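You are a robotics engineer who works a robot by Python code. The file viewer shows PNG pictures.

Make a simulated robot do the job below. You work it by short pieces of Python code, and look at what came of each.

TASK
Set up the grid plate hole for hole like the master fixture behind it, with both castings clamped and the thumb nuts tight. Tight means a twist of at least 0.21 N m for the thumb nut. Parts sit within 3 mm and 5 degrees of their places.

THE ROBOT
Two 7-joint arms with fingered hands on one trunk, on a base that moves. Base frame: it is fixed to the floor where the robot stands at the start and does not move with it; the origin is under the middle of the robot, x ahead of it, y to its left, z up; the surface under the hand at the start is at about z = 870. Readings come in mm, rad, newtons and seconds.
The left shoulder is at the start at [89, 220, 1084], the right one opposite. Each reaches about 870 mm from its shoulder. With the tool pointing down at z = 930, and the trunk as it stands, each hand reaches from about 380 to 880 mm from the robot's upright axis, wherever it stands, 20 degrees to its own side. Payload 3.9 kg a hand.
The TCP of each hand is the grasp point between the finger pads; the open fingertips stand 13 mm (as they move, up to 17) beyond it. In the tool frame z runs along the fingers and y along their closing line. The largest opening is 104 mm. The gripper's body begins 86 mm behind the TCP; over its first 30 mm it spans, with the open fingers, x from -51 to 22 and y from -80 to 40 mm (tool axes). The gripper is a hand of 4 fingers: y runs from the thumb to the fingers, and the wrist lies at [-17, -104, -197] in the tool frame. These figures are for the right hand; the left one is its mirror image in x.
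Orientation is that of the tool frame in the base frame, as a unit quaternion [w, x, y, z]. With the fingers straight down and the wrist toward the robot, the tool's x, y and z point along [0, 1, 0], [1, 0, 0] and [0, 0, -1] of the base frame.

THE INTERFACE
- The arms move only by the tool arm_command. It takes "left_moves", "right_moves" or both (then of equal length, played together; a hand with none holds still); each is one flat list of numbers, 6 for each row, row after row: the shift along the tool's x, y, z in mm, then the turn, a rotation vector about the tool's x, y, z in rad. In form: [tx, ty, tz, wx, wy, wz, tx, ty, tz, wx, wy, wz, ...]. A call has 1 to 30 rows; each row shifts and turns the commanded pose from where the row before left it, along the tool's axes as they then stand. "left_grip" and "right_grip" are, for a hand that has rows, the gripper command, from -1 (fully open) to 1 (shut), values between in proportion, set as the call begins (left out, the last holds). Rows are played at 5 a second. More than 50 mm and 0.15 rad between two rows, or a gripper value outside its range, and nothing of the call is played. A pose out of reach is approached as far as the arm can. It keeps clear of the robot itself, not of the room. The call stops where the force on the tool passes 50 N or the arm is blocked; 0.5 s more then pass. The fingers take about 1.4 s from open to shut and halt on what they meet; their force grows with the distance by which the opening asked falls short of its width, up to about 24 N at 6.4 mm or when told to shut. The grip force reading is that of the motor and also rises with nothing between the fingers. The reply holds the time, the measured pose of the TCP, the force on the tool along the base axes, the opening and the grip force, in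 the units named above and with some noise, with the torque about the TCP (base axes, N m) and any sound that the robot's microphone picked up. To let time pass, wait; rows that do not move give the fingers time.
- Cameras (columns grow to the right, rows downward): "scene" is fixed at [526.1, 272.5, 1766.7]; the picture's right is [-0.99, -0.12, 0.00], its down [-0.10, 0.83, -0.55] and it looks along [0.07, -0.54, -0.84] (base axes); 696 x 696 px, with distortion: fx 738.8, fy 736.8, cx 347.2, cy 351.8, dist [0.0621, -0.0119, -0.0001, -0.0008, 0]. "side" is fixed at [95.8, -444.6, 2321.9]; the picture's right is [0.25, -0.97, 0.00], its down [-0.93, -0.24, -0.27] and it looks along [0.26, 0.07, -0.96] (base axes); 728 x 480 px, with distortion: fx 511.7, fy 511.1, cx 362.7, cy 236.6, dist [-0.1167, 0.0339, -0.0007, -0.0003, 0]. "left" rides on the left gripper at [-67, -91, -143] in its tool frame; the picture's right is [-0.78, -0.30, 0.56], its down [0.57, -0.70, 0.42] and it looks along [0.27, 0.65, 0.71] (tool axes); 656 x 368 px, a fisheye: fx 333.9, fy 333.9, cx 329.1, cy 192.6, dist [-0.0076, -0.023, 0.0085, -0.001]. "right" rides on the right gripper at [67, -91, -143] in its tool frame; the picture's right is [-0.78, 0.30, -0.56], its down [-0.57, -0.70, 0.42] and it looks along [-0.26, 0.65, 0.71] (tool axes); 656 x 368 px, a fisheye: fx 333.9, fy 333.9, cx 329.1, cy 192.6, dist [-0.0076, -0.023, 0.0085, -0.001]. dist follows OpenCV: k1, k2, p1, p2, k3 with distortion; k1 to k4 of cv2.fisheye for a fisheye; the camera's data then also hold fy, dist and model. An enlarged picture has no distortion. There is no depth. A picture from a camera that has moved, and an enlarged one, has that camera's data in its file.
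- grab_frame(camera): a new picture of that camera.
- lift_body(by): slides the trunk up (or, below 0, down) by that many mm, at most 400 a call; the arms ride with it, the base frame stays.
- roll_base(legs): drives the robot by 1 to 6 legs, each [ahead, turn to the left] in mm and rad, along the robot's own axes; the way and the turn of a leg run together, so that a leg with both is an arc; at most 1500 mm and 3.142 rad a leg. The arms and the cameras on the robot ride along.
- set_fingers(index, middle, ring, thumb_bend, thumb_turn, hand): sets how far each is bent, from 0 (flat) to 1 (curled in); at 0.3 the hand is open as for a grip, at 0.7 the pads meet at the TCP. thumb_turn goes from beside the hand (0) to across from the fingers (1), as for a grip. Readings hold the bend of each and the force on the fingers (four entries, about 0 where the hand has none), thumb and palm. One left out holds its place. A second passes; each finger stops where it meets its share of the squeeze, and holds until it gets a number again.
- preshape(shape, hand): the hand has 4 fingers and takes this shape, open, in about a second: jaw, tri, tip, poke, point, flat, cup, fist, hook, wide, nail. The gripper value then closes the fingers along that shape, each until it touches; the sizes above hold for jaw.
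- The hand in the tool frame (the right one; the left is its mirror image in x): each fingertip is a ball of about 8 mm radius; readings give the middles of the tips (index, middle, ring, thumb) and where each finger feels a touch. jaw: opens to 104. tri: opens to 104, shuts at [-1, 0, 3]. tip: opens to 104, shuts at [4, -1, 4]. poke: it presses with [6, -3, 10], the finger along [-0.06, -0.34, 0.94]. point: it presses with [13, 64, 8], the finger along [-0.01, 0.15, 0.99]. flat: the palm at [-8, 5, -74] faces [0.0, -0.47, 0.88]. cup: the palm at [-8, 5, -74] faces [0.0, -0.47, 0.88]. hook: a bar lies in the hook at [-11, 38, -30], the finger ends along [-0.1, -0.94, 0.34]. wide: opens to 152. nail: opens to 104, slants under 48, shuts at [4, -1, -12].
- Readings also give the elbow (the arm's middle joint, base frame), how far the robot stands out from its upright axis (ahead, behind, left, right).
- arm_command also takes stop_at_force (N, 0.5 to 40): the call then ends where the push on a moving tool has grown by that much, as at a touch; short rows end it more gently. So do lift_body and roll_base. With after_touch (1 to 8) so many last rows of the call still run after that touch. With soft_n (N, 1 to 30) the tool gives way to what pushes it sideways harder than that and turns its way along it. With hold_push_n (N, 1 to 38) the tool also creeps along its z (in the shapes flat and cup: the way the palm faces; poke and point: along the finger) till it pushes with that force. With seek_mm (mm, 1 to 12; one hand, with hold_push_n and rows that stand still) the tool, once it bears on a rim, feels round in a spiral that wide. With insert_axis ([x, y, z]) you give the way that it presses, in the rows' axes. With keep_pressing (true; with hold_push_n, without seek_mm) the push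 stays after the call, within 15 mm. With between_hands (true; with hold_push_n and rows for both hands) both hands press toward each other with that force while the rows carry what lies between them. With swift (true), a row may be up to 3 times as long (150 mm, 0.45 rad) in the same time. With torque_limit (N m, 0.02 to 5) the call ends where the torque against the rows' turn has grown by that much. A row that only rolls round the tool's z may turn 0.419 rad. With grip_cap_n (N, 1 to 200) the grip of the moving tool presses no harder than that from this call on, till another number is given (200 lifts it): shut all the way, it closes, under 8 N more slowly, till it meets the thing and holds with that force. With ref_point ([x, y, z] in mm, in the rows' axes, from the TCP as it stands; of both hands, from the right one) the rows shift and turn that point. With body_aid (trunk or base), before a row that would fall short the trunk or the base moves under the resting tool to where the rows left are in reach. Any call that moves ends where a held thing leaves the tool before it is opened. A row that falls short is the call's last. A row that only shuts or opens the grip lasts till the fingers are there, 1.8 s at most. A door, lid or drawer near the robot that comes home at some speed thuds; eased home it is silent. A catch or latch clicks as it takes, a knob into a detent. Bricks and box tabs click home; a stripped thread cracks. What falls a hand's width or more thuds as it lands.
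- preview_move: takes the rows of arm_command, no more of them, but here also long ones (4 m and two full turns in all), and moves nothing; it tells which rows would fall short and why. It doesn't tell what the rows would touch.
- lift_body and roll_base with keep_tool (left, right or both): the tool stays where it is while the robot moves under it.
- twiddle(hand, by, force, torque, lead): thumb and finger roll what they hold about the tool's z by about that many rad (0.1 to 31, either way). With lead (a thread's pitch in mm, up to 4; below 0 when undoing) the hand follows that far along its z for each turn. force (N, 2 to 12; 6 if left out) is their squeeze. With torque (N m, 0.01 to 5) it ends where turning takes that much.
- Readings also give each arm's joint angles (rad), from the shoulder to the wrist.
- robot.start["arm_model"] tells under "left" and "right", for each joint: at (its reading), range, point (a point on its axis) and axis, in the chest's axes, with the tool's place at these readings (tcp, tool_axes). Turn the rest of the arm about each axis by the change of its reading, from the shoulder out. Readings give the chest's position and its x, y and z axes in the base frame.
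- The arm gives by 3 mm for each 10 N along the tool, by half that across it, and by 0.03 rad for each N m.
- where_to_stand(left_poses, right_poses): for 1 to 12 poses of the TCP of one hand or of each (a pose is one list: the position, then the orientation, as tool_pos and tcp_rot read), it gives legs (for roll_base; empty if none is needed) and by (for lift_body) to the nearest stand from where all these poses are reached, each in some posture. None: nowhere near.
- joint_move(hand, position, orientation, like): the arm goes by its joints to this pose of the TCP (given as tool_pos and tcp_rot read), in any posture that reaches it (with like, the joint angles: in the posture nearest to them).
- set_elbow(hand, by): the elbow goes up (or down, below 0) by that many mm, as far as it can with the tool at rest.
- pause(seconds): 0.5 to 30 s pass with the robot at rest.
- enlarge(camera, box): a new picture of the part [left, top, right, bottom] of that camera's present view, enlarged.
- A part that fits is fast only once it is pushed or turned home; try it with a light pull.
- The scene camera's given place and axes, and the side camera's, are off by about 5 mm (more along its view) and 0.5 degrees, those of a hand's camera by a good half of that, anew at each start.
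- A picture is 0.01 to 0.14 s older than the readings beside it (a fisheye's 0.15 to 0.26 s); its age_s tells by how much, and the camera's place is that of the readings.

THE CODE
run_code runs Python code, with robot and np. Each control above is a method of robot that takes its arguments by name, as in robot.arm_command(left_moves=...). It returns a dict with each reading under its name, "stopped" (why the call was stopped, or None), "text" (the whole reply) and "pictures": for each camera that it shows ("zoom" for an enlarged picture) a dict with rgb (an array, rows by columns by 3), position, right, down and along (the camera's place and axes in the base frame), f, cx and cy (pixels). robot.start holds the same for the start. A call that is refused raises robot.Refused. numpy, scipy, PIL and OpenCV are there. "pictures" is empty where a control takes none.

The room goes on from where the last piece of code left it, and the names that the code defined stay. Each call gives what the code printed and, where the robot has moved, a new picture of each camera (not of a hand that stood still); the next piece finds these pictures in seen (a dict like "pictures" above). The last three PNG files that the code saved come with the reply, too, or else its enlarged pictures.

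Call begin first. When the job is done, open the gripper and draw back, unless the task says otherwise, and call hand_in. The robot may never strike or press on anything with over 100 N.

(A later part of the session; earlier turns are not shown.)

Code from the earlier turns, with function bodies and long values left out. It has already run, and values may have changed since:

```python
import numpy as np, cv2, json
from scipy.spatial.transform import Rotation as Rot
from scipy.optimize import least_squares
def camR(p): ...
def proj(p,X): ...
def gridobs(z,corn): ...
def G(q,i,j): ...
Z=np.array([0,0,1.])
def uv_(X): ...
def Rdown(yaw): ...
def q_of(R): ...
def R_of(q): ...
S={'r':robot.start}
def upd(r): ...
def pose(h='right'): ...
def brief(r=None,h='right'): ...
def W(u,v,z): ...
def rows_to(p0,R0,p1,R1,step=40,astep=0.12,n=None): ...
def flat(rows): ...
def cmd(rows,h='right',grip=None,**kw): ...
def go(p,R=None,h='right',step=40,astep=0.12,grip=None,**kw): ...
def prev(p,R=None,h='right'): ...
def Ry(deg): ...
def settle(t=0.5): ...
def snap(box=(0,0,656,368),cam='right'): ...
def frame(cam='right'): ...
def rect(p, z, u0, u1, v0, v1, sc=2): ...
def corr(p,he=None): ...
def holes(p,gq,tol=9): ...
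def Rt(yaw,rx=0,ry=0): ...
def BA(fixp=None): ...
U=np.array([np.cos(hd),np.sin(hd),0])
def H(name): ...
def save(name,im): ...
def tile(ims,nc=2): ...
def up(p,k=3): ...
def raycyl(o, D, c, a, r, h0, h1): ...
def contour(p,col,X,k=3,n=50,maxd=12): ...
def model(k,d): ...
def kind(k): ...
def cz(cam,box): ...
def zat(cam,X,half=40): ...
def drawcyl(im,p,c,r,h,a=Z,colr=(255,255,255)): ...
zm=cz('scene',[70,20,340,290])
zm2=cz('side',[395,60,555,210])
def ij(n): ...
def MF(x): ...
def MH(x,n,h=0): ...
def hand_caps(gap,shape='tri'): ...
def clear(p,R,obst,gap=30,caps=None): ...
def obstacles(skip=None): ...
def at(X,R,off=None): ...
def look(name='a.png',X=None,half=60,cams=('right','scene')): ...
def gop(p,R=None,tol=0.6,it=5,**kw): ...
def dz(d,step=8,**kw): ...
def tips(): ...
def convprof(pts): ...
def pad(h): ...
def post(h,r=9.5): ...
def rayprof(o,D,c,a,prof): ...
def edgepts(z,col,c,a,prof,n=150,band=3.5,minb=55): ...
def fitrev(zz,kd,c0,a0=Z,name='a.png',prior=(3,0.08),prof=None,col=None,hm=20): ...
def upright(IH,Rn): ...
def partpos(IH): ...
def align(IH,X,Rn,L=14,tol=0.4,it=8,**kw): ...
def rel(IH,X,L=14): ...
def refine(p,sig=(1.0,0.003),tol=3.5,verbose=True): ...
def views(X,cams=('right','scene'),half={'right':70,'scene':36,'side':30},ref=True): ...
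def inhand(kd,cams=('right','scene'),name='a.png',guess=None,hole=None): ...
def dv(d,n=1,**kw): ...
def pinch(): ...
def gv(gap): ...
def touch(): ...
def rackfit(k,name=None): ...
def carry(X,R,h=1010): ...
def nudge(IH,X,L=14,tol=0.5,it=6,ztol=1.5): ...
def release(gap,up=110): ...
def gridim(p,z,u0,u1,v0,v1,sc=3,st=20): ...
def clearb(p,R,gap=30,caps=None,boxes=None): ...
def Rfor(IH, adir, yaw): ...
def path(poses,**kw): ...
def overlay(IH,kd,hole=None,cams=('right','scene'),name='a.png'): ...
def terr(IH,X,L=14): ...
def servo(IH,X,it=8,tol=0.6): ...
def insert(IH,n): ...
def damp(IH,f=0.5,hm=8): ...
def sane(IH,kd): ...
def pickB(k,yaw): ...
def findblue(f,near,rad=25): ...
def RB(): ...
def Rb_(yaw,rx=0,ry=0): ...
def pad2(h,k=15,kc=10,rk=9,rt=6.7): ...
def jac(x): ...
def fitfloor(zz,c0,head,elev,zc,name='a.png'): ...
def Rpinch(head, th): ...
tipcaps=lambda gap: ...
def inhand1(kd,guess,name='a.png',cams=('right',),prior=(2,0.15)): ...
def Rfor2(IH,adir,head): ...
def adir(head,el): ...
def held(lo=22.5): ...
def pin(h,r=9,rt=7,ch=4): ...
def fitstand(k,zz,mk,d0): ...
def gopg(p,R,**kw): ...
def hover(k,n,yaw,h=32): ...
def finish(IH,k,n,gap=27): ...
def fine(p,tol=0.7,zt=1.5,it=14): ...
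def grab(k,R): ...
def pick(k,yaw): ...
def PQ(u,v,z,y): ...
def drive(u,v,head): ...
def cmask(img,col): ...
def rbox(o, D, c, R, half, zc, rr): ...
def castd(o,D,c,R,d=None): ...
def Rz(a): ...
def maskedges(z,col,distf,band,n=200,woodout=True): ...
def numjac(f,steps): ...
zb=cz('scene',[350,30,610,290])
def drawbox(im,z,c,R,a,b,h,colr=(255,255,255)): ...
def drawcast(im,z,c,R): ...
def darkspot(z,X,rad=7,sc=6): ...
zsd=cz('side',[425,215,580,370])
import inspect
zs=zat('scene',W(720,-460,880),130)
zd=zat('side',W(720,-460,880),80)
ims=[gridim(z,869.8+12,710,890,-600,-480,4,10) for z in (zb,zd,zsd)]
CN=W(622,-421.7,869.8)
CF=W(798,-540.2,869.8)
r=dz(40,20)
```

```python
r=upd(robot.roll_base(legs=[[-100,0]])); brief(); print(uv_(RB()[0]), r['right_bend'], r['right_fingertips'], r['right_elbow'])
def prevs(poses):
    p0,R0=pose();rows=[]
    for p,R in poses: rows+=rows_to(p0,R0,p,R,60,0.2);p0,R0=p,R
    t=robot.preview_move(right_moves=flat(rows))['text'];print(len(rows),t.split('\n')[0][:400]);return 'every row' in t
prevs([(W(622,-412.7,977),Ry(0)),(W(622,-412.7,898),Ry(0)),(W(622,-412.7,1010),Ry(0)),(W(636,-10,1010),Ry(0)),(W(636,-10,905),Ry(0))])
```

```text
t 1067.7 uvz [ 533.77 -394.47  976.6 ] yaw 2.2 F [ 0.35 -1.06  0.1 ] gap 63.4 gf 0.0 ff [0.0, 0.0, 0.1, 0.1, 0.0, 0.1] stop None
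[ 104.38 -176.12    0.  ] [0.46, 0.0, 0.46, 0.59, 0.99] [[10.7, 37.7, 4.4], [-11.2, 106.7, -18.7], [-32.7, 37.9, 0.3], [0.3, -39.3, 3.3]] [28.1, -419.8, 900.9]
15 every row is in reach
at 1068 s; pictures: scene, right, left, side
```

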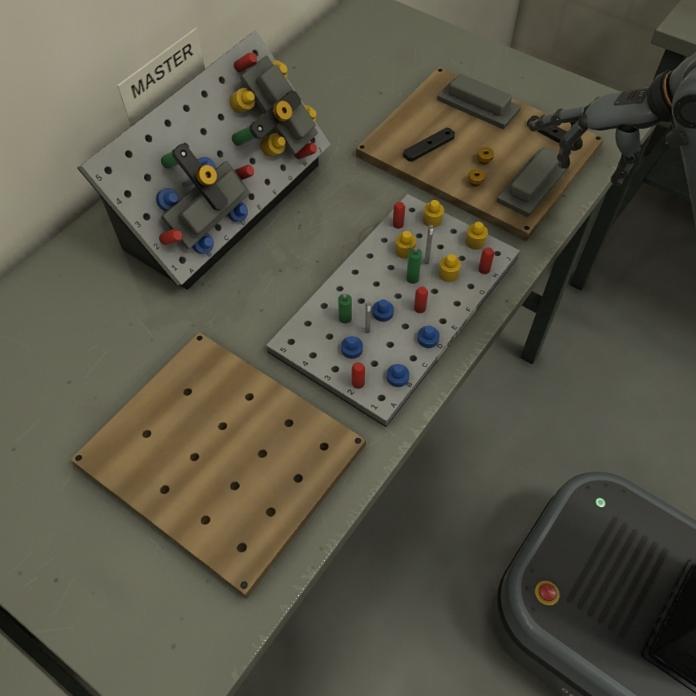

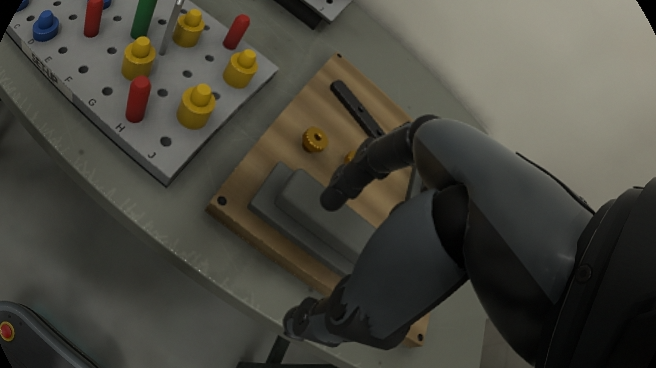

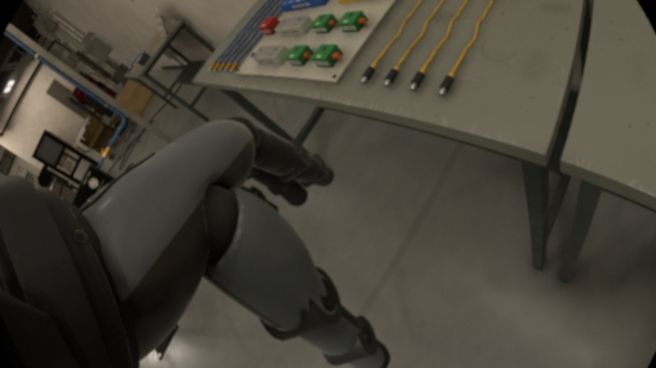

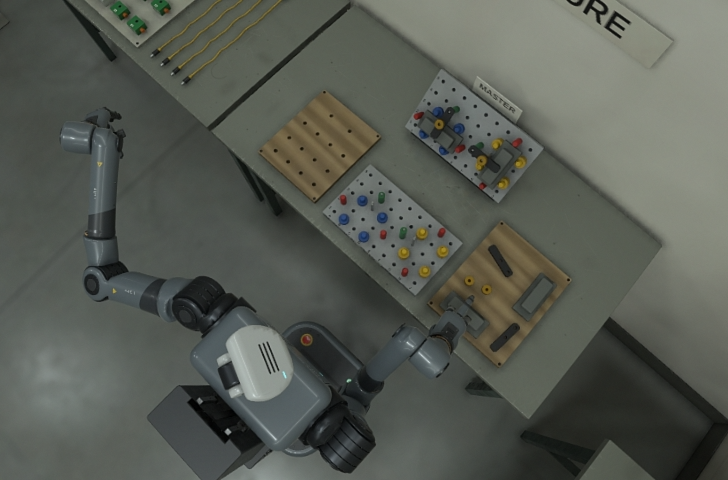

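```python
from scipy.ndimage import map_coordinates
def boxsegs(a,b,h0,h1,trim=3,top=True,bot=True,vert=True):
    L=[];ex,ey,ez=np.eye(3)
    for h,nz,use in((h1,ez,top),(h0,-ez,bot)):
        if not use:continue
        for s in(1,-1):
            L.append((np.array([-a+trim,s*b,h]),np.array([a-trim,s*b,h]),nz,s*ey))
            L.append((np.array([s*a,-b+trim,h]),np.array([s*a,b-trim,h]),nz,s*ex))
    if vert:
        for s in(1,-1):
            for t in(1,-1):L.append((np.array([s*a,t*b,h0+2]),np.array([s*a,t*b,h1-2]),s*ex,t*ey))
    return L
def hitbox(o,P,lo,hi):
    d=o-P;d=np.where(np.abs(d)<1e-9,1e-9,d);t1=(lo-P)/d;t2=(hi-P)/d
    tn=np.minimum(t1,t2).max(1);tf=np.maximum(t1,t2).min(1);return (tf>np.maximum(tn,0.0))&(tn<1)
def edgesearch(z,P,T,win,minG=4):
    q=proj(z,P);t=proj(z,P+T)-q;t/=np.linalg.norm(t,axis=1)[:,None];n=np.stack([-t[:,1],t[:,0]],1)
    ppm=z['f']/np.linalg.norm(P-z['position'],axis=1)
    if '_g' not in z: z['_g']=cv2.GaussianBlur(z['rgb'].astype(np.float32),(0,0),0.8)
    s=np.arange(-win-.6,win+.61,0.1);prof=0
    for dt in(-1,0,1):
        Q=q[:,None]+ (n[:,None]*s[None,:,None]+t[:,None]*dt*1.0)*ppm[:,None,None]
        prof=prof+np.stack([map_coordinates(z['_g'][...,c],[Q[...,1],Q[...,0]],order=1,mode='nearest') for c in range(3)],-1)/3
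    g=np.linalg.norm(prof[:,10:]-prof[:,:-10],axis=2);ss=s[5:-5]
    k=(g*(1-0.3*(ss/win)**2)).argmax(1);gm=g[np.arange(len(g)),k];h,w=z['rgb'].shape[:2]
    ok=(gm>minG)&(k>0)&(k<len(ss)-1)&(q.min(1)>3)&(q[:,0]<w-4)&(q[:,1]<h-4)
    return q+n*(ss[k]*ppm)[:,None],n,ppm,ok
def handmask(o,P,caps=None):
    # points hidden behind rough hand capsules
    p,R=pose();hid=np.zeros(len(P),bool)
    for a,b,r in caps:
        for c in p+(np.linspace(0,1,7)[:,None]*(np.array(b)-a)+a)@R.T:
            d=o-P;L=np.linalg.norm(d,axis=1);d=d/L[:,None];t=((c-P)*d).sum(1)
            hid|=(t>0)&(t<L)&(np.linalg.norm(c-P-d*t[:,None],axis=1)<r+2.5)
    return hid
def fitedges(zz,segs,c0,R0,occ=(),wins=(4,2,1.2),sig=(4,4,4,.06,.06,.06),caps=None,name='a.png',step=3,nc=3):
    x=np.zeros(6);cR=lambda x:(c0+R0@x[:3],R0@Rot.from_rotvec(x[3:]).as_matrix())
    for win in wins:
        c,R=cR(x);D=[]
        for z in zz:
            ol=R.T@(z['position']-c);PP=[];TT=[]
            for a,b,n1,n2 in segs:
                m=max(2,int(np.linalg.norm(b-a)/step));P=a+np.linspace(0,1,m)[:,None]*(b-a);v=ol-P;v/=np.linalg.norm(v,axis=1)[:,None]
                f1,f2=v@n1,v@n2;ok=np.maximum(f1,f2)>0.03
                for lo,hi in occ: ok&=~hitbox(ol,P,np.array(lo),np.array(hi))
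                PP.append(P[ok]);TT.append(np.tile((b-a)/np.linalg.norm(b-a),(ok.sum(),1)))
            P=np.concatenate(PP);T=np.concatenate(TT)
            if caps is not None:k=~handmask(z['position'],c+P@R.T,caps);P=P[k];T=T[k]
            q,n,ppm,ok=edgesearch(z,c+P@R.T,T@R.T,win);D.append((z,P[ok],q[ok],n[ok],ppm[ok]))
        def f(x):
            c,R=cR(x);return np.concatenate([((proj(z,c+P@R.T)-q)*n).sum(1)/ppm for z,P,q,n,ppm in D if len(P)]+[x/np.array(sig)*.5])
        def jac(x):
            f0=f(x);return np.stack([(f(x+e)-f0)/np.abs(e).sum() for e in np.diag([.05,.05,.05,.001,.001,.001])],1)
        s=least_squares(f,x,jac=jac,loss='cauchy',f_scale=max(0.3,win/5),x_scale=[1,1,1,.02,.02,.02],max_nfev=20);x=s.x
    c,R=cR(x);ims=[]
    for z,P,q,n,ppm in D:
        k=1 if z['f']>1200 else 2
        im=np.clip(cv2.resize(z['rgb'],None,fx=k,fy=k,interpolation=cv2.INTER_CUBIC)*1.4,0,255).astype(np.uint8)
        for a in q:cv2.circle(im,tuple(np.round((a+.5)*k-.5).astype(int).tolist()),1,(255,0,255),-1)
        for a,b,_,_ in segs:
            cv2.polylines(im,[(((proj(z,c+(a+np.linspace(0,1,10)[:,None]*(b-a))@R.T)+.5)*k-.5)*16).astype(np.int32)],False,(0,255,0),1,cv2.LINE_AA,4)
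        qq=(proj(z,c+np.array([s_[0] for s_ in segs])@R.T)+.5)*k;m=(qq.min(0)+qq.max(0))/2;hw=max(np.ptp(qq,axis=0).max()/2*1.15,50)
        M=np.array([[320/hw,0,320-m[0]*320/hw],[0,320/hw,320-m[1]*320/hw]]);ims.append(cv2.warpAffine(im,M,(640,640),flags=cv2.INTER_CUBIC))
    if name:save(name,tile(ims,min(nc,len(ims))))
    ex=uv_(R[:,0]);print('fit n',[len(d[1]) for d in D],'med %.2f'%np.median(np.abs(s.fun)),'c',uv_(c),'dir %.2f'%np.degrees(np.arctan2(ex[1],ex[0])),'tilt',np.degrees(uv_(R[:,2])[:2]))
    return c,R
CSEG=boxsegs(69.7,29.7,0,11.8); COCC=[([-56,-20,12.5],[56,20,36])]
zd=zat('side',W(720,-460,880),80); zs=zat('scene',W(720,-460,880),130)
flat_=(4,4,.3,.003,.003,.06)
N0=fitedges([zs,zb],CSEG,CN,Rz(90),COCC,sig=flat_,name='a.png')
F0=fitedges([zs,zd],CSEG,CF,Rz(0),COCC,sig=flat_,name='b.png')
F1=fitedges([zs],CSEG,CF,Rz(0),COCC,sig=flat_,name=None);F1=fitedges([zd],CSEG,CF,Rz(0),COCC,sig=flat_,name=None)
```

```text
fit n [172, 176] med 0.11 c [ 624.65 -429.89  862.96] dir 89.41 tilt [-2.4   0.86]
fit n [144, 188] med 0.26 c [ 799.   -541.13  869.21] dir 0.56 tilt [-0.18  0.65]
fit n [145] med 0.10 c [ 798.73 -545.72  869.84] dir -0.35 tilt [0.8  7.78]
fit n [186] med 0.22 c [ 798.93 -540.6   869.89] dir 0.59 tilt [-0.57 -1.08]
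at 1068 s; pictures: a.png, b.png
```

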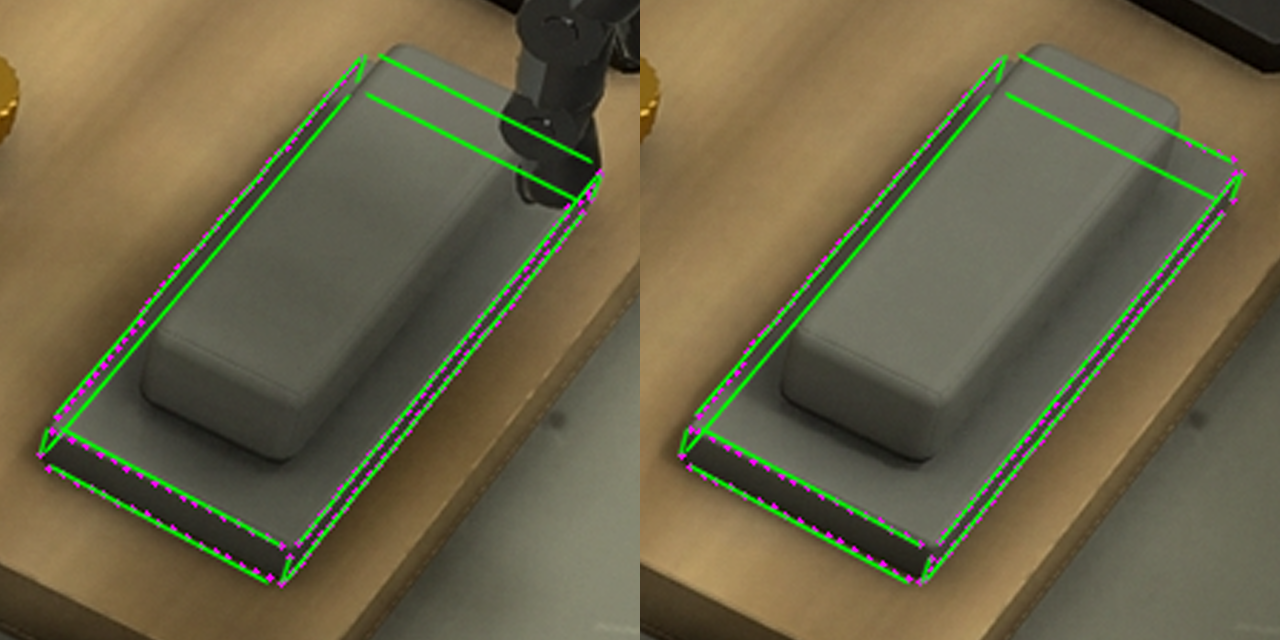

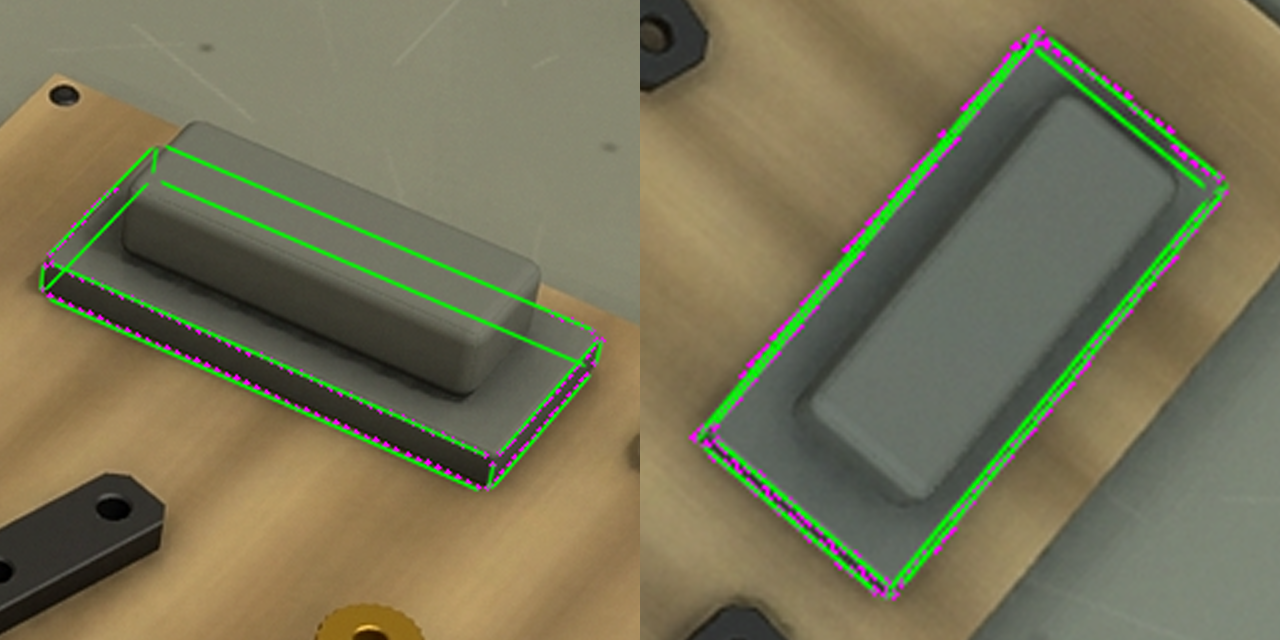

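```python
src=inspect.getsource(fitedges)
src=src.replace("c,R=cR(x);return np.concatenate([((proj(z,c+P@R.T)-q)*n).sum(1)/ppm for z,P,q,n,ppm in D if len(P)]+[x/np.array(sig)*.5])",
 "c,R=cR(x);r=np.concatenate([((proj(z,c+P@R.T)-q)*n).sum(1)/ppm for z,P,q,n,ppm in D if len(P)]);k=max(0.35,win/5);return np.r_[np.sign(r)*k*np.sqrt(np.log1p((r/k)**2)),x/np.array(sig)*1.0]")
src=src.replace("loss='cauchy',f_scale=max(0.3,win/5),","")
FITSRC=src;exec(src)
flat_=(4,4,.02,.0005,.0005,.06)
N0=fitedges([zs,zb],CSEG,CN,Rz(90),COCC,sig=flat_,name='a.png')
N1=fitedges([zd],CSEG,CN,Rz(90),COCC,sig=flat_,name=None)
F0=fitedges([zs,zd],CSEG,CF,Rz(0),COCC,sig=flat_,name='b.png')
F1=fitedges([zs],CSEG,CF,Rz(0),COCC,sig=flat_,name=None);F1=fitedges([zd],CSEG,CF,Rz(0),COCC,sig=flat_,name=None)
```

```text
fit n [170, 176] med 0.24 c [ 622.08 -421.88  869.8 ] dir 89.78 tilt [-0.  0.]
fit n [121] med 0.16 c [ 621.89 -422.66  869.8 ] dir 89.81 tilt [-0.  0.]
fit n [144, 187] med 0.32 c [ 798.75 -540.85  869.8 ] dir 0.48 tilt [-0. -0.]
fit n [144] med 0.26 c [ 798.7  -540.04  869.8 ] dir 0.67 tilt [-0.  0.]
fit n [187] med 0.20 c [ 798.74 -540.85  869.8 ] dir 0.52 tilt [-0. -0.]
at 1068 s; pictures: a.png, b.png
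```

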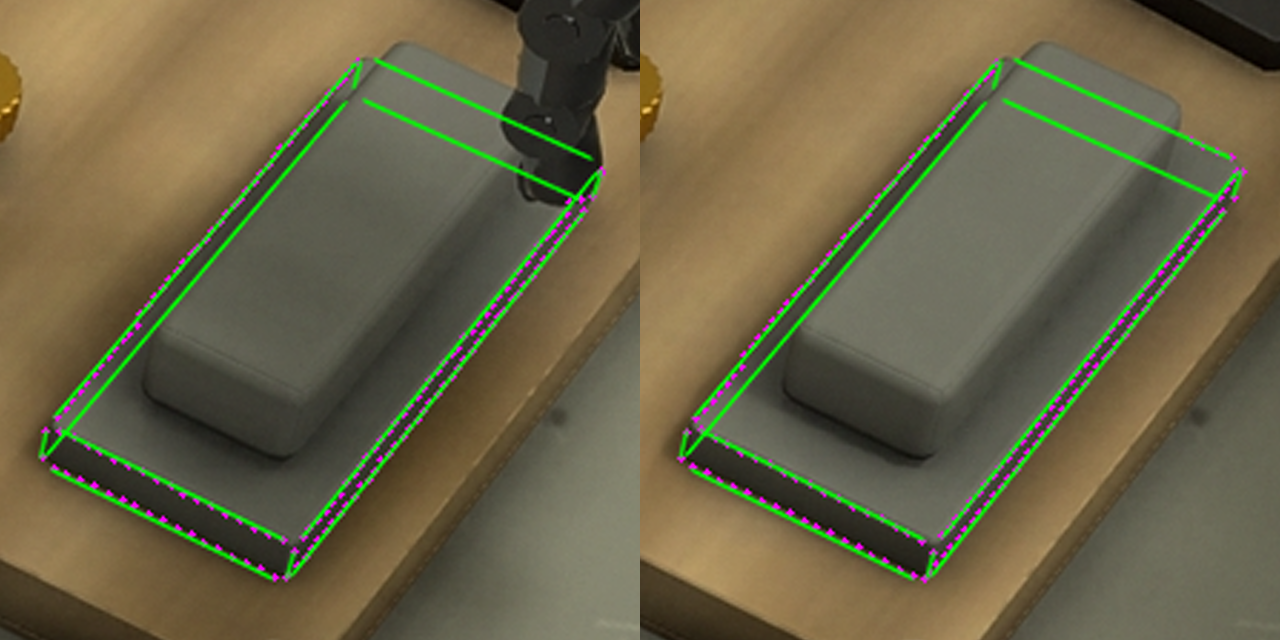

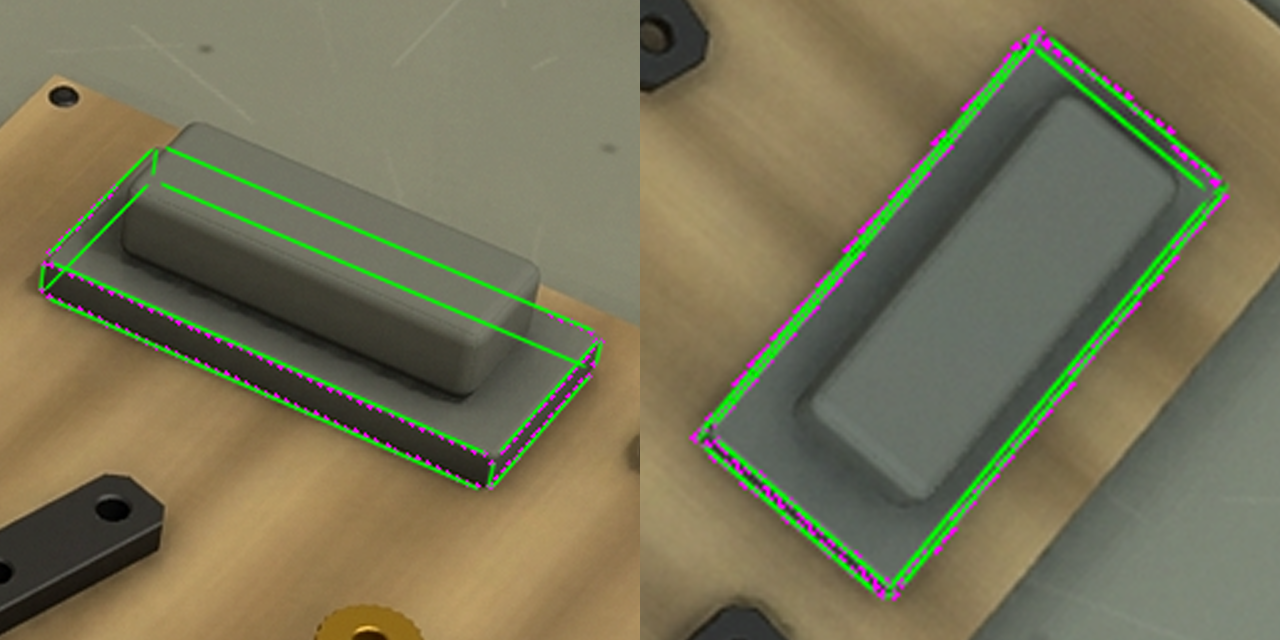

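```python
CN=W(622,-422.2,869.8)
gop(W(622,-412.7,960),Ry(-0.2)); gop(W(622,-412.7,925),Ry(-0.2),step=12); brief()
r=go(W(622,-412.7,898.5),Ry(-0.2),step=6,stop_at_force=4); fine(W(622,-412.7,898.5),zt=1); brief(); tips()
zz=[zat('scene',CN+20*Z,60),zat('right',CN+20*Z,130)]
save('a.png',tile([z['rgb'] for z in zz],2))
```

```text
t 1080.3 uvz [ 622.38 -413.45  925.8 ] yaw -0.2 F [-0.27  0.08 -0.4 ] gap 63.7 gf 0.0 ff [0.1, 0.0, 0.0, 0.0, 0.0, 0.0] stop None
t 1084.7 uvz [ 621.65 -412.94  897.9 ] yaw -0.2 F [-0.37  0.26 -0.5 ] gap 63.7 gf 0.0 ff [0.1, 0.0, 0.0, 0.0, 0.1, 0.0] stop None
[[10.7, 37.7, 4.4], [-11.2, 106.7, -18.7], [-32.7, 37.9, 0.3], [0.3, -39.3, 3.3]]
at 1085 s; pictures: scene, right, side, a.png
```

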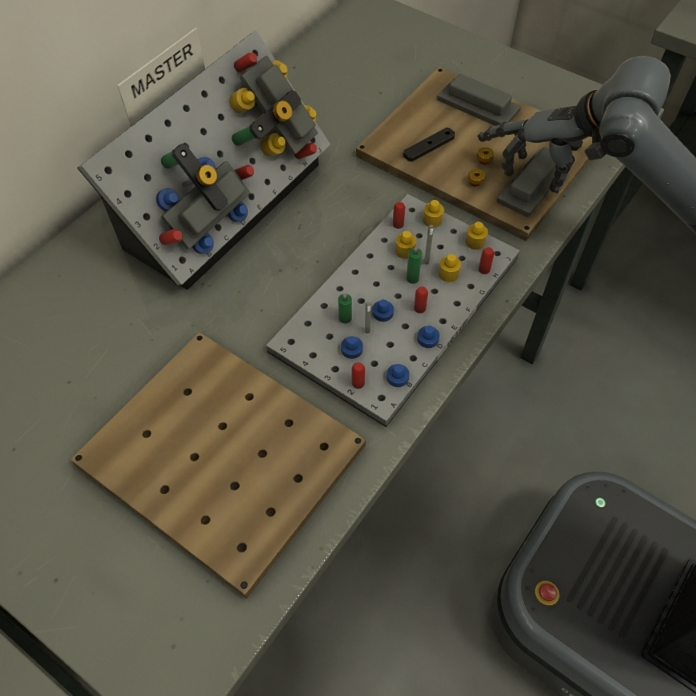

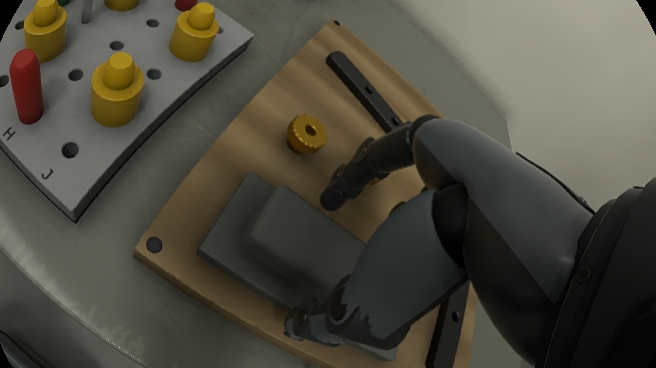

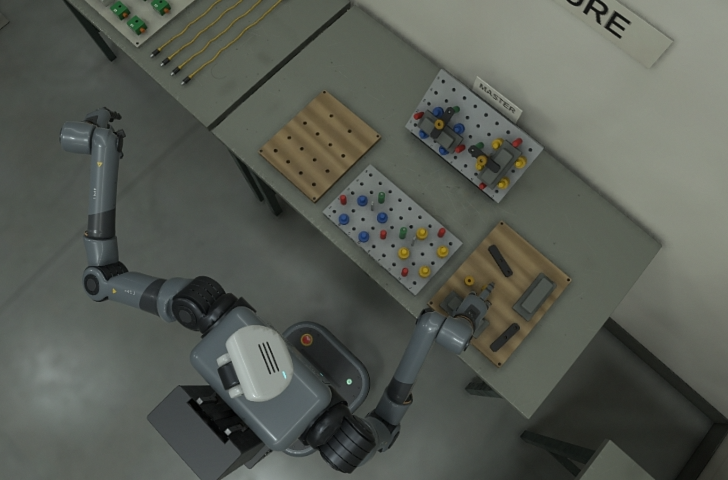

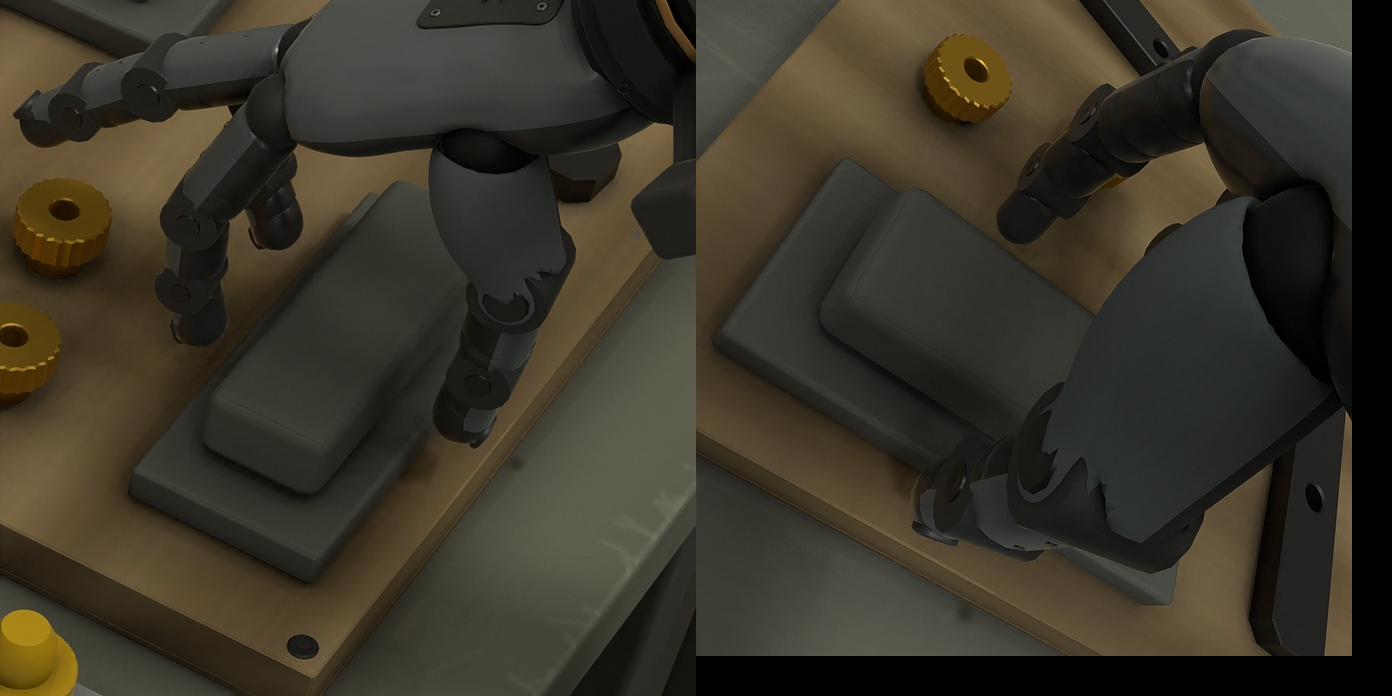

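```python
def sf(**kw):
    r=upd(robot.set_fingers(hand='right',**kw));print(r['right_bend'],r['right_fingertips'],'gap',r['right_finger_gap'],'ff',r['right_finger forces'],'F',uv_(r['right_wrist_force']),r['stopped']);return r
print(S['r']['right_bend'])
sf(index=0.52,ring=0.52,thumb_bend=0.52);
```

```text
[0.46, 0.0, 0.46, 0.59, 0.99]
[0.52, 0.0, 0.52, 0.52, 0.99] [[9.9, 31.2, 4.2], [-11.2, 106.7, -18.7], [-32.0, 31.8, 1.1], [0.3, -33.1, 3.5]] gap 49.8 ff [0.0, 0.0, 0.1, 0.0, 0.0, 0.1] F [-0.02  0.45  0.8 ] None
at 1086 s; pictures: scene, right, side
```

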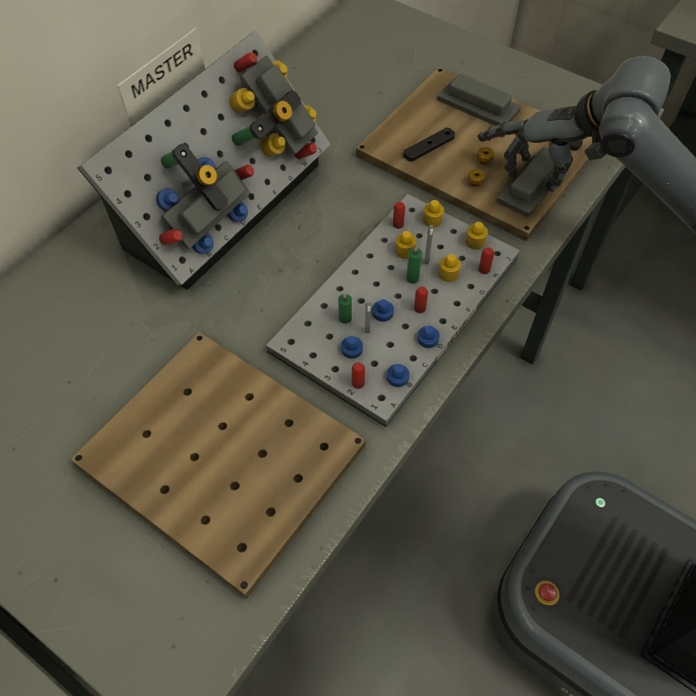

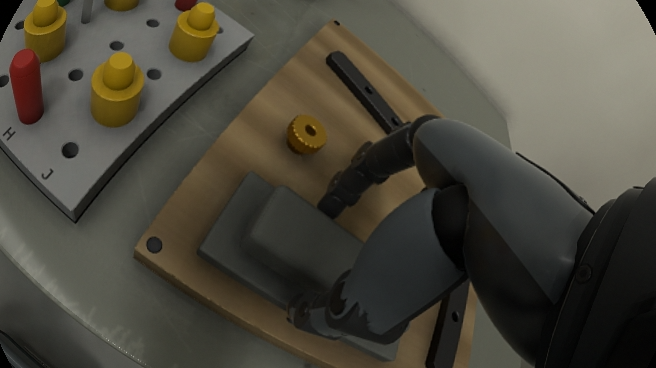

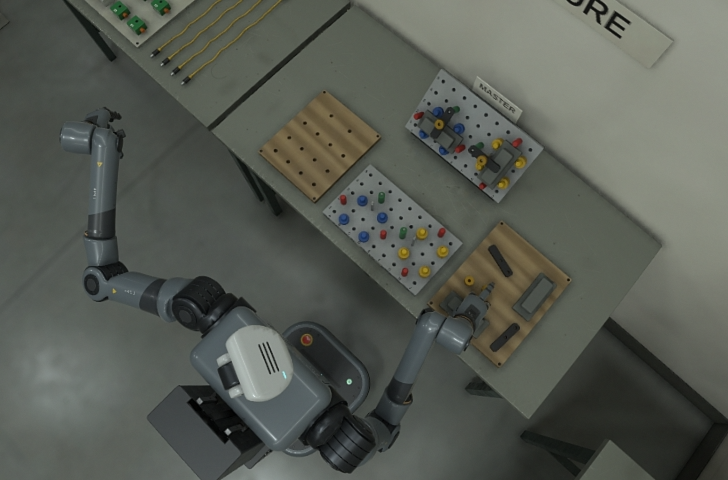

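```python
sf(index=0.62,ring=0.605,thumb_bend=0.62); settle(0.6); brief(); tips(); touch(); print(S['r']['right_bend'])
```

```text
[0.56, 0.0, 0.57, 0.43, 0.99] [[9.2, 24.5, 6.1], [-11.2, 106.7, -18.7], [-31.6, 24.7, 0.6], [1.8, -24.5, 4.3]] gap 35.0 ff [6.2, 0.0, 4.8, 0.1, 10.7, 0.0] F [-0.19 -0.9   2.8 ] None
t 1087.4 uvz [ 623.3  -414.09  899.6 ] yaw -0.1 F [1.07 0.13 1.5 ] gap 35.0 gf 10.8 ff [6.2, 0.0, 4.9, 0.0, 10.6, 0.1] stop None
[[9.2, 24.5, 6.1], [-11.2, 106.7, -18.7], [-31.6, 24.7, 0.6], [1.8, -24.5, 4.3]]
['right_touch: [[8.7, 19.4, 5.8], -, [-32.8, 18.9, 0.6], [2.3, -18.5, 5.5]]']
[0.56, 0.0, 0.57, 0.43, 0.99]
at 1087 s; pictures: scene, right, side
```

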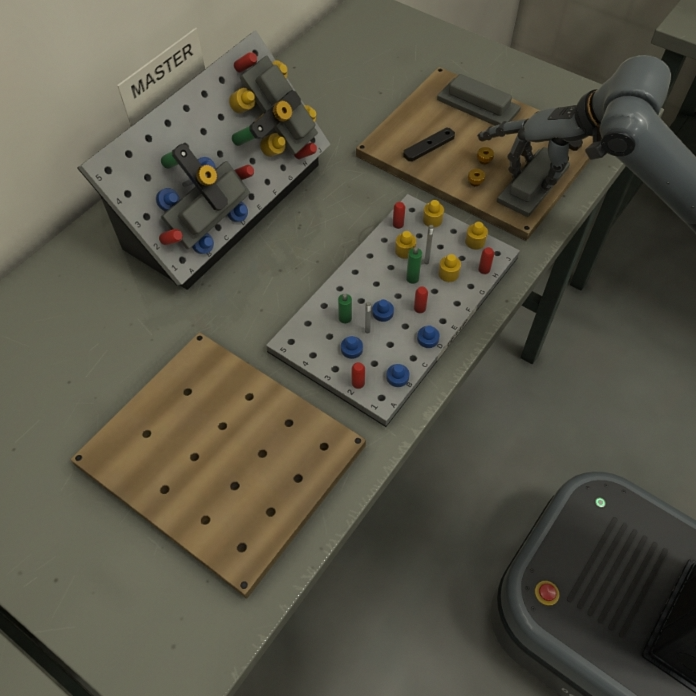

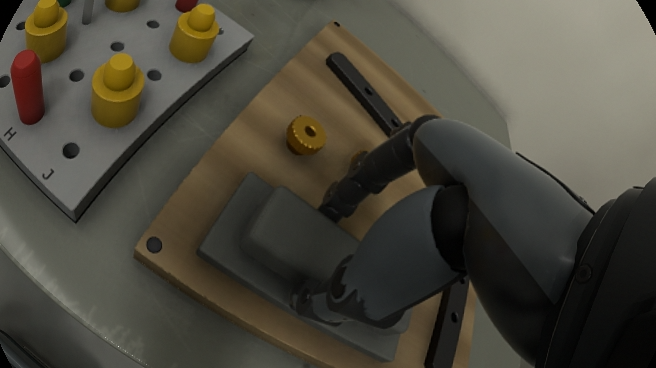

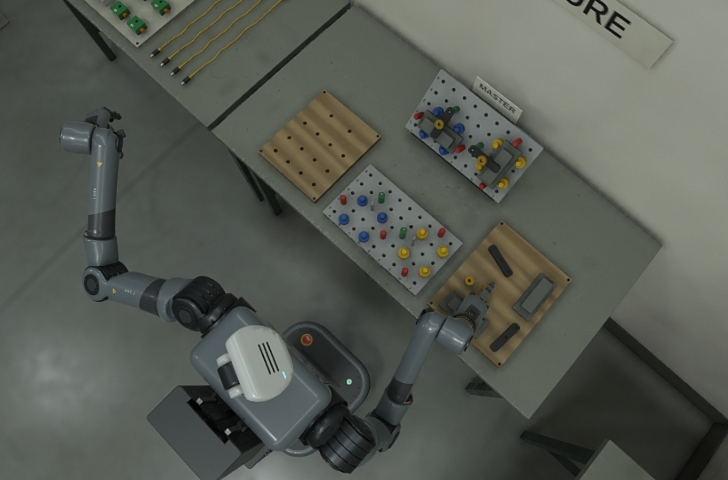

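```python
sf(index=0.68,thumb_bend=0.68); settle(0.6); brief(); touch()
r=dz(6,2); r=upd(robot.pause(seconds=1)); brief(); tips(); touch(); print(r['right_mean force'],r['right_moment'])
```

```text
[0.59, 0.0, 0.61, 0.5, 0.99] [[8.1, 19.4, 5.4], [-11.2, 106.7, -18.7], [-31.3, 19.0, 1.1], [1.1, -32.7, 3.3]] gap 36.7 ff [3.0, 0.0, 1.3, 0.1, 2.6, 0.0] F [1.82 0.42 0.4 ] None
t 1089.0 uvz [ 622.55 -413.14  898.5 ] yaw -0.2 F [ 1.92  1.28 -0.3 ] gap 36.7 gf 2.9 ff [3.2, 0.1, 1.3, 0.0, 2.6, 0.0] stop None
['right_touch: [[8.1, 13.5, 5.7], -, [-31.3, 12.6, 0.9], [1.3, -24.6, 3.4]]']
t 1091.1 uvz [ 622.34 -413.59  904.9 ] yaw -0.2 F [ 2.01  0.07 -0.6 ] gap 36.9 gf 2.9 ff [3.5, 0.1, 0.1, 0.0, 2.2, 0.0] stop None
[[8.6, 15.9, 5.8], [-11.2, 106.7, -18.7], [-30.7, 17.7, 1.1], [0.9, -34.8, 0.8]]
['right_touch: [[8.4, 10.2, 5.8], -, -, [0.5, -28.5, 1.0]]']
[1.21, -0.51, -1.52] [0.01, -0.03, -0.01]
at 1091 s; pictures: scene, right, side
```

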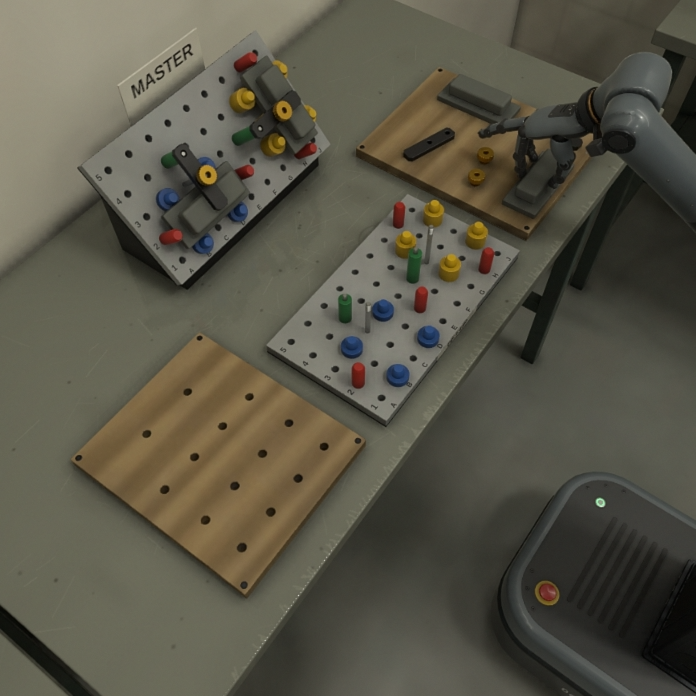

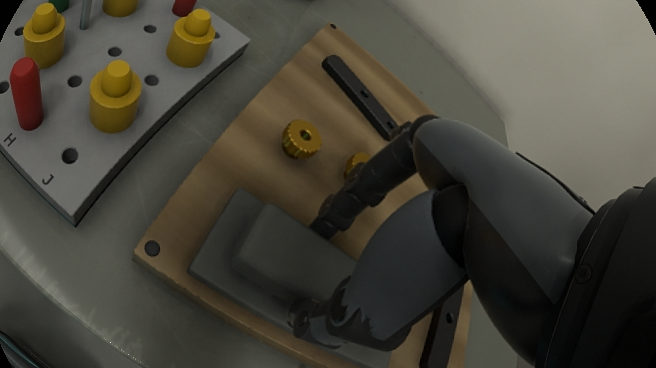

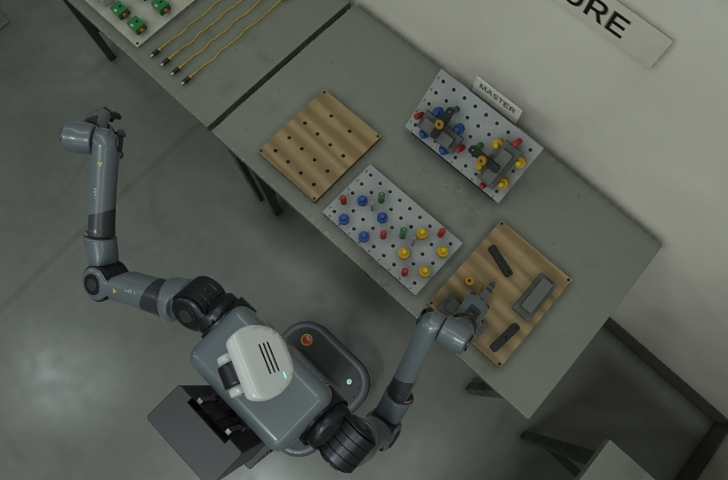

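```python
r=dz(-6,2,stop_at_force=4); brief()
sf(index=0.46,ring=0.46,thumb_bend=0.42); settle(0.5); brief(); tips()
def jcaps():
    t=np.array(S['r']['right_fingertips']);C=[]
    for k,x0 in enumerate((13,-11,-36)):
        a=t[k];kn=np.array([x0,30,-72.]);d=np.linalg.norm(a-kn);m=(a+kn)/2;n=np.array([0,(a-kn)[2],-(a-kn)[1]]);n/=np.linalg.norm(n)
        m=m+n*np.sqrt(max(0,45**2-(d/2)**2))*0.8;C+=[(a,m,10),(m,kn,11)]
    a=t[3];C+=[(a,a+[0,-9,-19],10),(a+[0,-9,-19],np.array([0,-40+(a[1]+23)*.5,-49]),12),(np.array([0,-40+(a[1]+23)*.5,-49]),np.array([0,-28,-98.]),18)]
    for x in(-38,-24,-10,4,12): C.append((np.array([x,25,-85.]),np.array([x*.7,-50,-120]),16))
    return C
zz=[zat('scene',CN+20*Z,60),zat('side',CN,40)]
N1=fitedges(zz,CSEG,CN-8*U,Rz(90),COCC,sig=flat_,wins=(6,3,1.5,1.2),caps=jcaps())
```

```text
t 1092.3 uvz [ 621.81 -413.65  902.  ] yaw -0.3 F [-0.61  0.69 -0.6 ] gap 36.0 gf 4.4 ff [4.3, 0.1, 0.0, 0.0, 4.5, 0.0] stop stopped in row 3 (right hand): the force on the tool changed by as much as was asked; the commanded pose now lies on the row's line, as far along as the tool got
[0.47, 0.0, 0.46, 0.42, 1.0] [[10.2, 37.2, 4.7], [-11.2, 106.7, -18.7], [-33.3, 38.6, 0.9], [-1.1, -44.4, 2.9]] gap 67.8 ff [0.1, 0.0, 0.0, 0.0, 0.1, 0.0] F [-0.04 -0.14  0.  ] None
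t 1094.1 uvz [ 622.95 -413.03  901.8 ] yaw -0.2 F [-0.39  0.93  0.3 ] gap 69.0 gf 0.0 ff [0.1, 0.0, 0.0, 0.1, 0.1, 0.1] stop None
[[9.5, 39.2, 4.3], [-11.2, 106.7, -18.7], [-33.3, 38.6, 0.9], [-1.1, -44.4, 2.9]]
fit n [124, 85] med 0.19 c [ 612.74 -422.75  869.8 ] dir 90.91 tilt [0. 0.]
at 1094 s; pictures: scene, right, side, a.png
```

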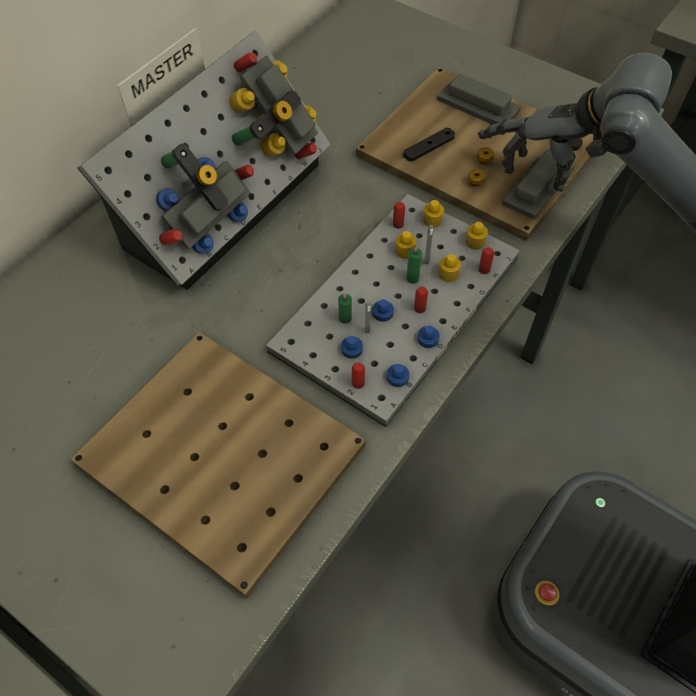

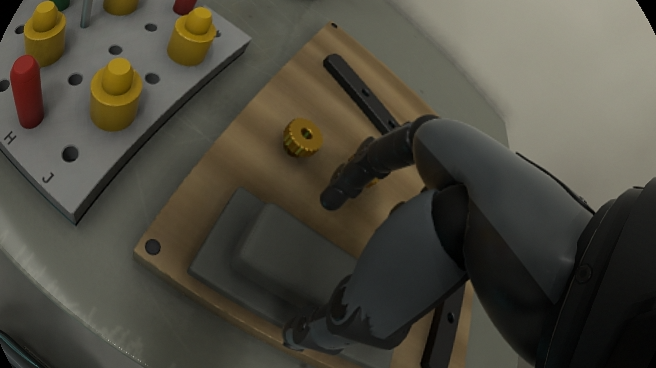

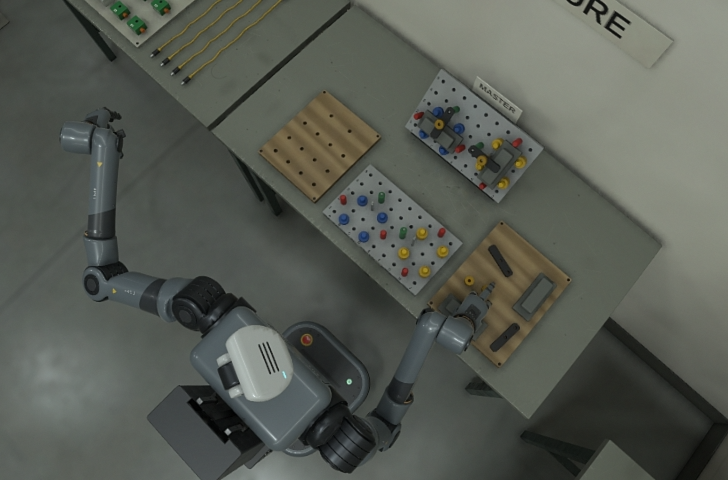

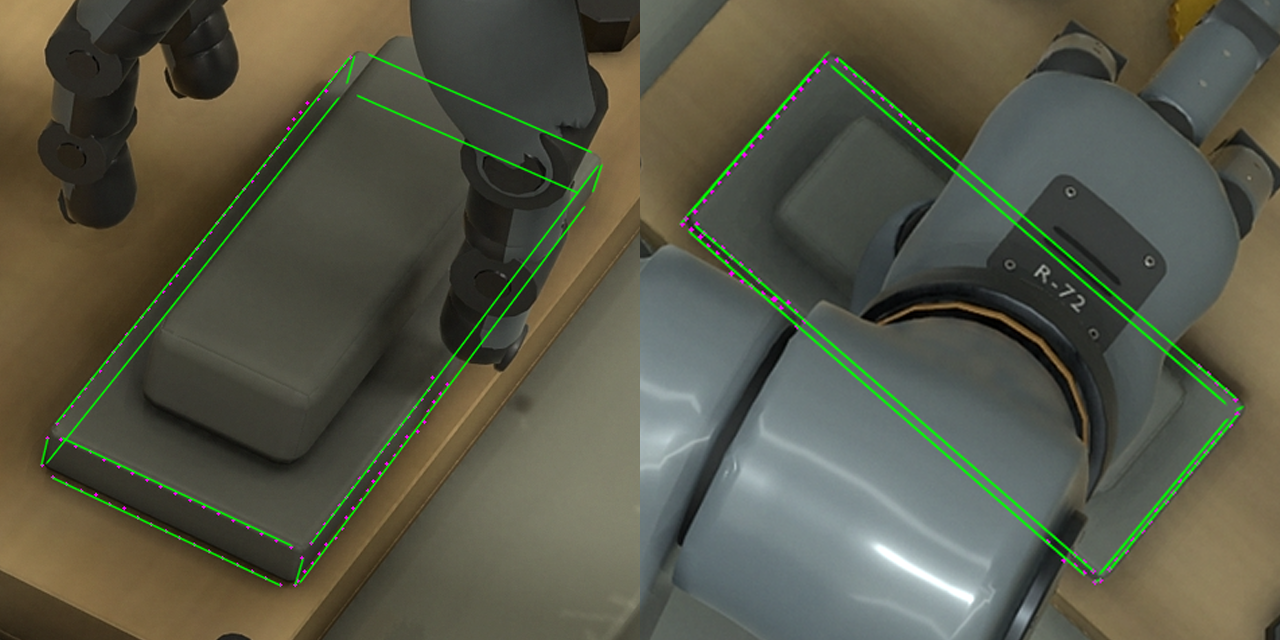

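```python
T=W(613,-413.2,897.5)
gop(T,Ry(0.9),step=5); brief()
sf(index=0.52,ring=0.52,thumb_bend=0.52); fine(T,zt=1)
sf(index=0.68,ring=0.60,thumb_bend=0.68); settle(0.8); brief(); tips(); touch(); print(S['r']['right_bend'])
if S['r']['right_grip_force']>8:
    r=dz(7,2); r=upd(robot.pause(seconds=1)); brief(); tips(); touch(); print(r['right_mean force'],r['right_moment'])
```

```text
t 1099.4 uvz [ 613.75 -412.24  896.8 ] yaw 0.9 F [-0.36  0.03 -0.5 ] gap 69.0 gf 0.0 ff [0.0, 0.1, 0.0, 0.1, 0.1, 0.0] stop None
[0.52, 0.0, 0.52, 0.53, 1.0] [[10.6, 31.3, 3.0], [-11.2, 106.7, -18.7], [-31.9, 31.9, 0.4], [1.4, -31.6, 2.7]] gap 49.0 ff [0.0, 0.2, 0.1, 0.1, 0.0, 0.1] F [-0.26  0.89 -0.9 ] None
[0.51, 0.0, 0.56, 0.39, 0.98] [[10.1, 28.1, 7.4], [-11.2, 106.7, -18.7], [-32.0, 25.7, 2.0], [4.1, -21.5, 5.3]] gap 34.7 ff [8.1, 0.0, 6.8, 0.0, 14.6, 0.0] F [-0.58  0.02  3.3 ] None
t 1111.7 uvz [ 612.68 -413.62  900.1 ] yaw 0.9 F [-0.29 -0.73  2.7 ] gap 34.7 gf 14.4 ff [8.1, 0.0, 6.8, 0.1, 14.9, 0.0] stop None
[[10.1, 28.1, 7.4], [-11.2, 106.7, -18.7], [-32.0, 25.7, 2.0], [4.1, -21.5, 5.3]]
['right_touch: [[10.2, 22.5, 6.8], -, [-31.5, 21.1, 1.2], [4.4, -15.2, 4.8]]']
[0.51, 0.0, 0.56, 0.39, 0.99]
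t 1113.8 uvz [ 612.68 -413.62  902.2 ] yaw 0.9 F [-0.18 -1.35 -5.5 ] gap 35.0 gf 14.7 ff [8.6, 0.1, 5.7, 0.0, 14.0, 0.0] stop None
[[9.1, 29.2, 7.0], [-11.2, 106.7, -18.7], [-32.2, 24.6, 1.9], [5.4, -20.7, 5.1]]
['right_touch: [[10.3, 23.9, 7.1], -, [-31.1, 20.7, 2.2], [4.4, -14.7, 5.6]]']
[0.35, -0.05, -5.31] [0.05, -0.02, 0.0]
at 1114 s; pictures: scene, right, side
```

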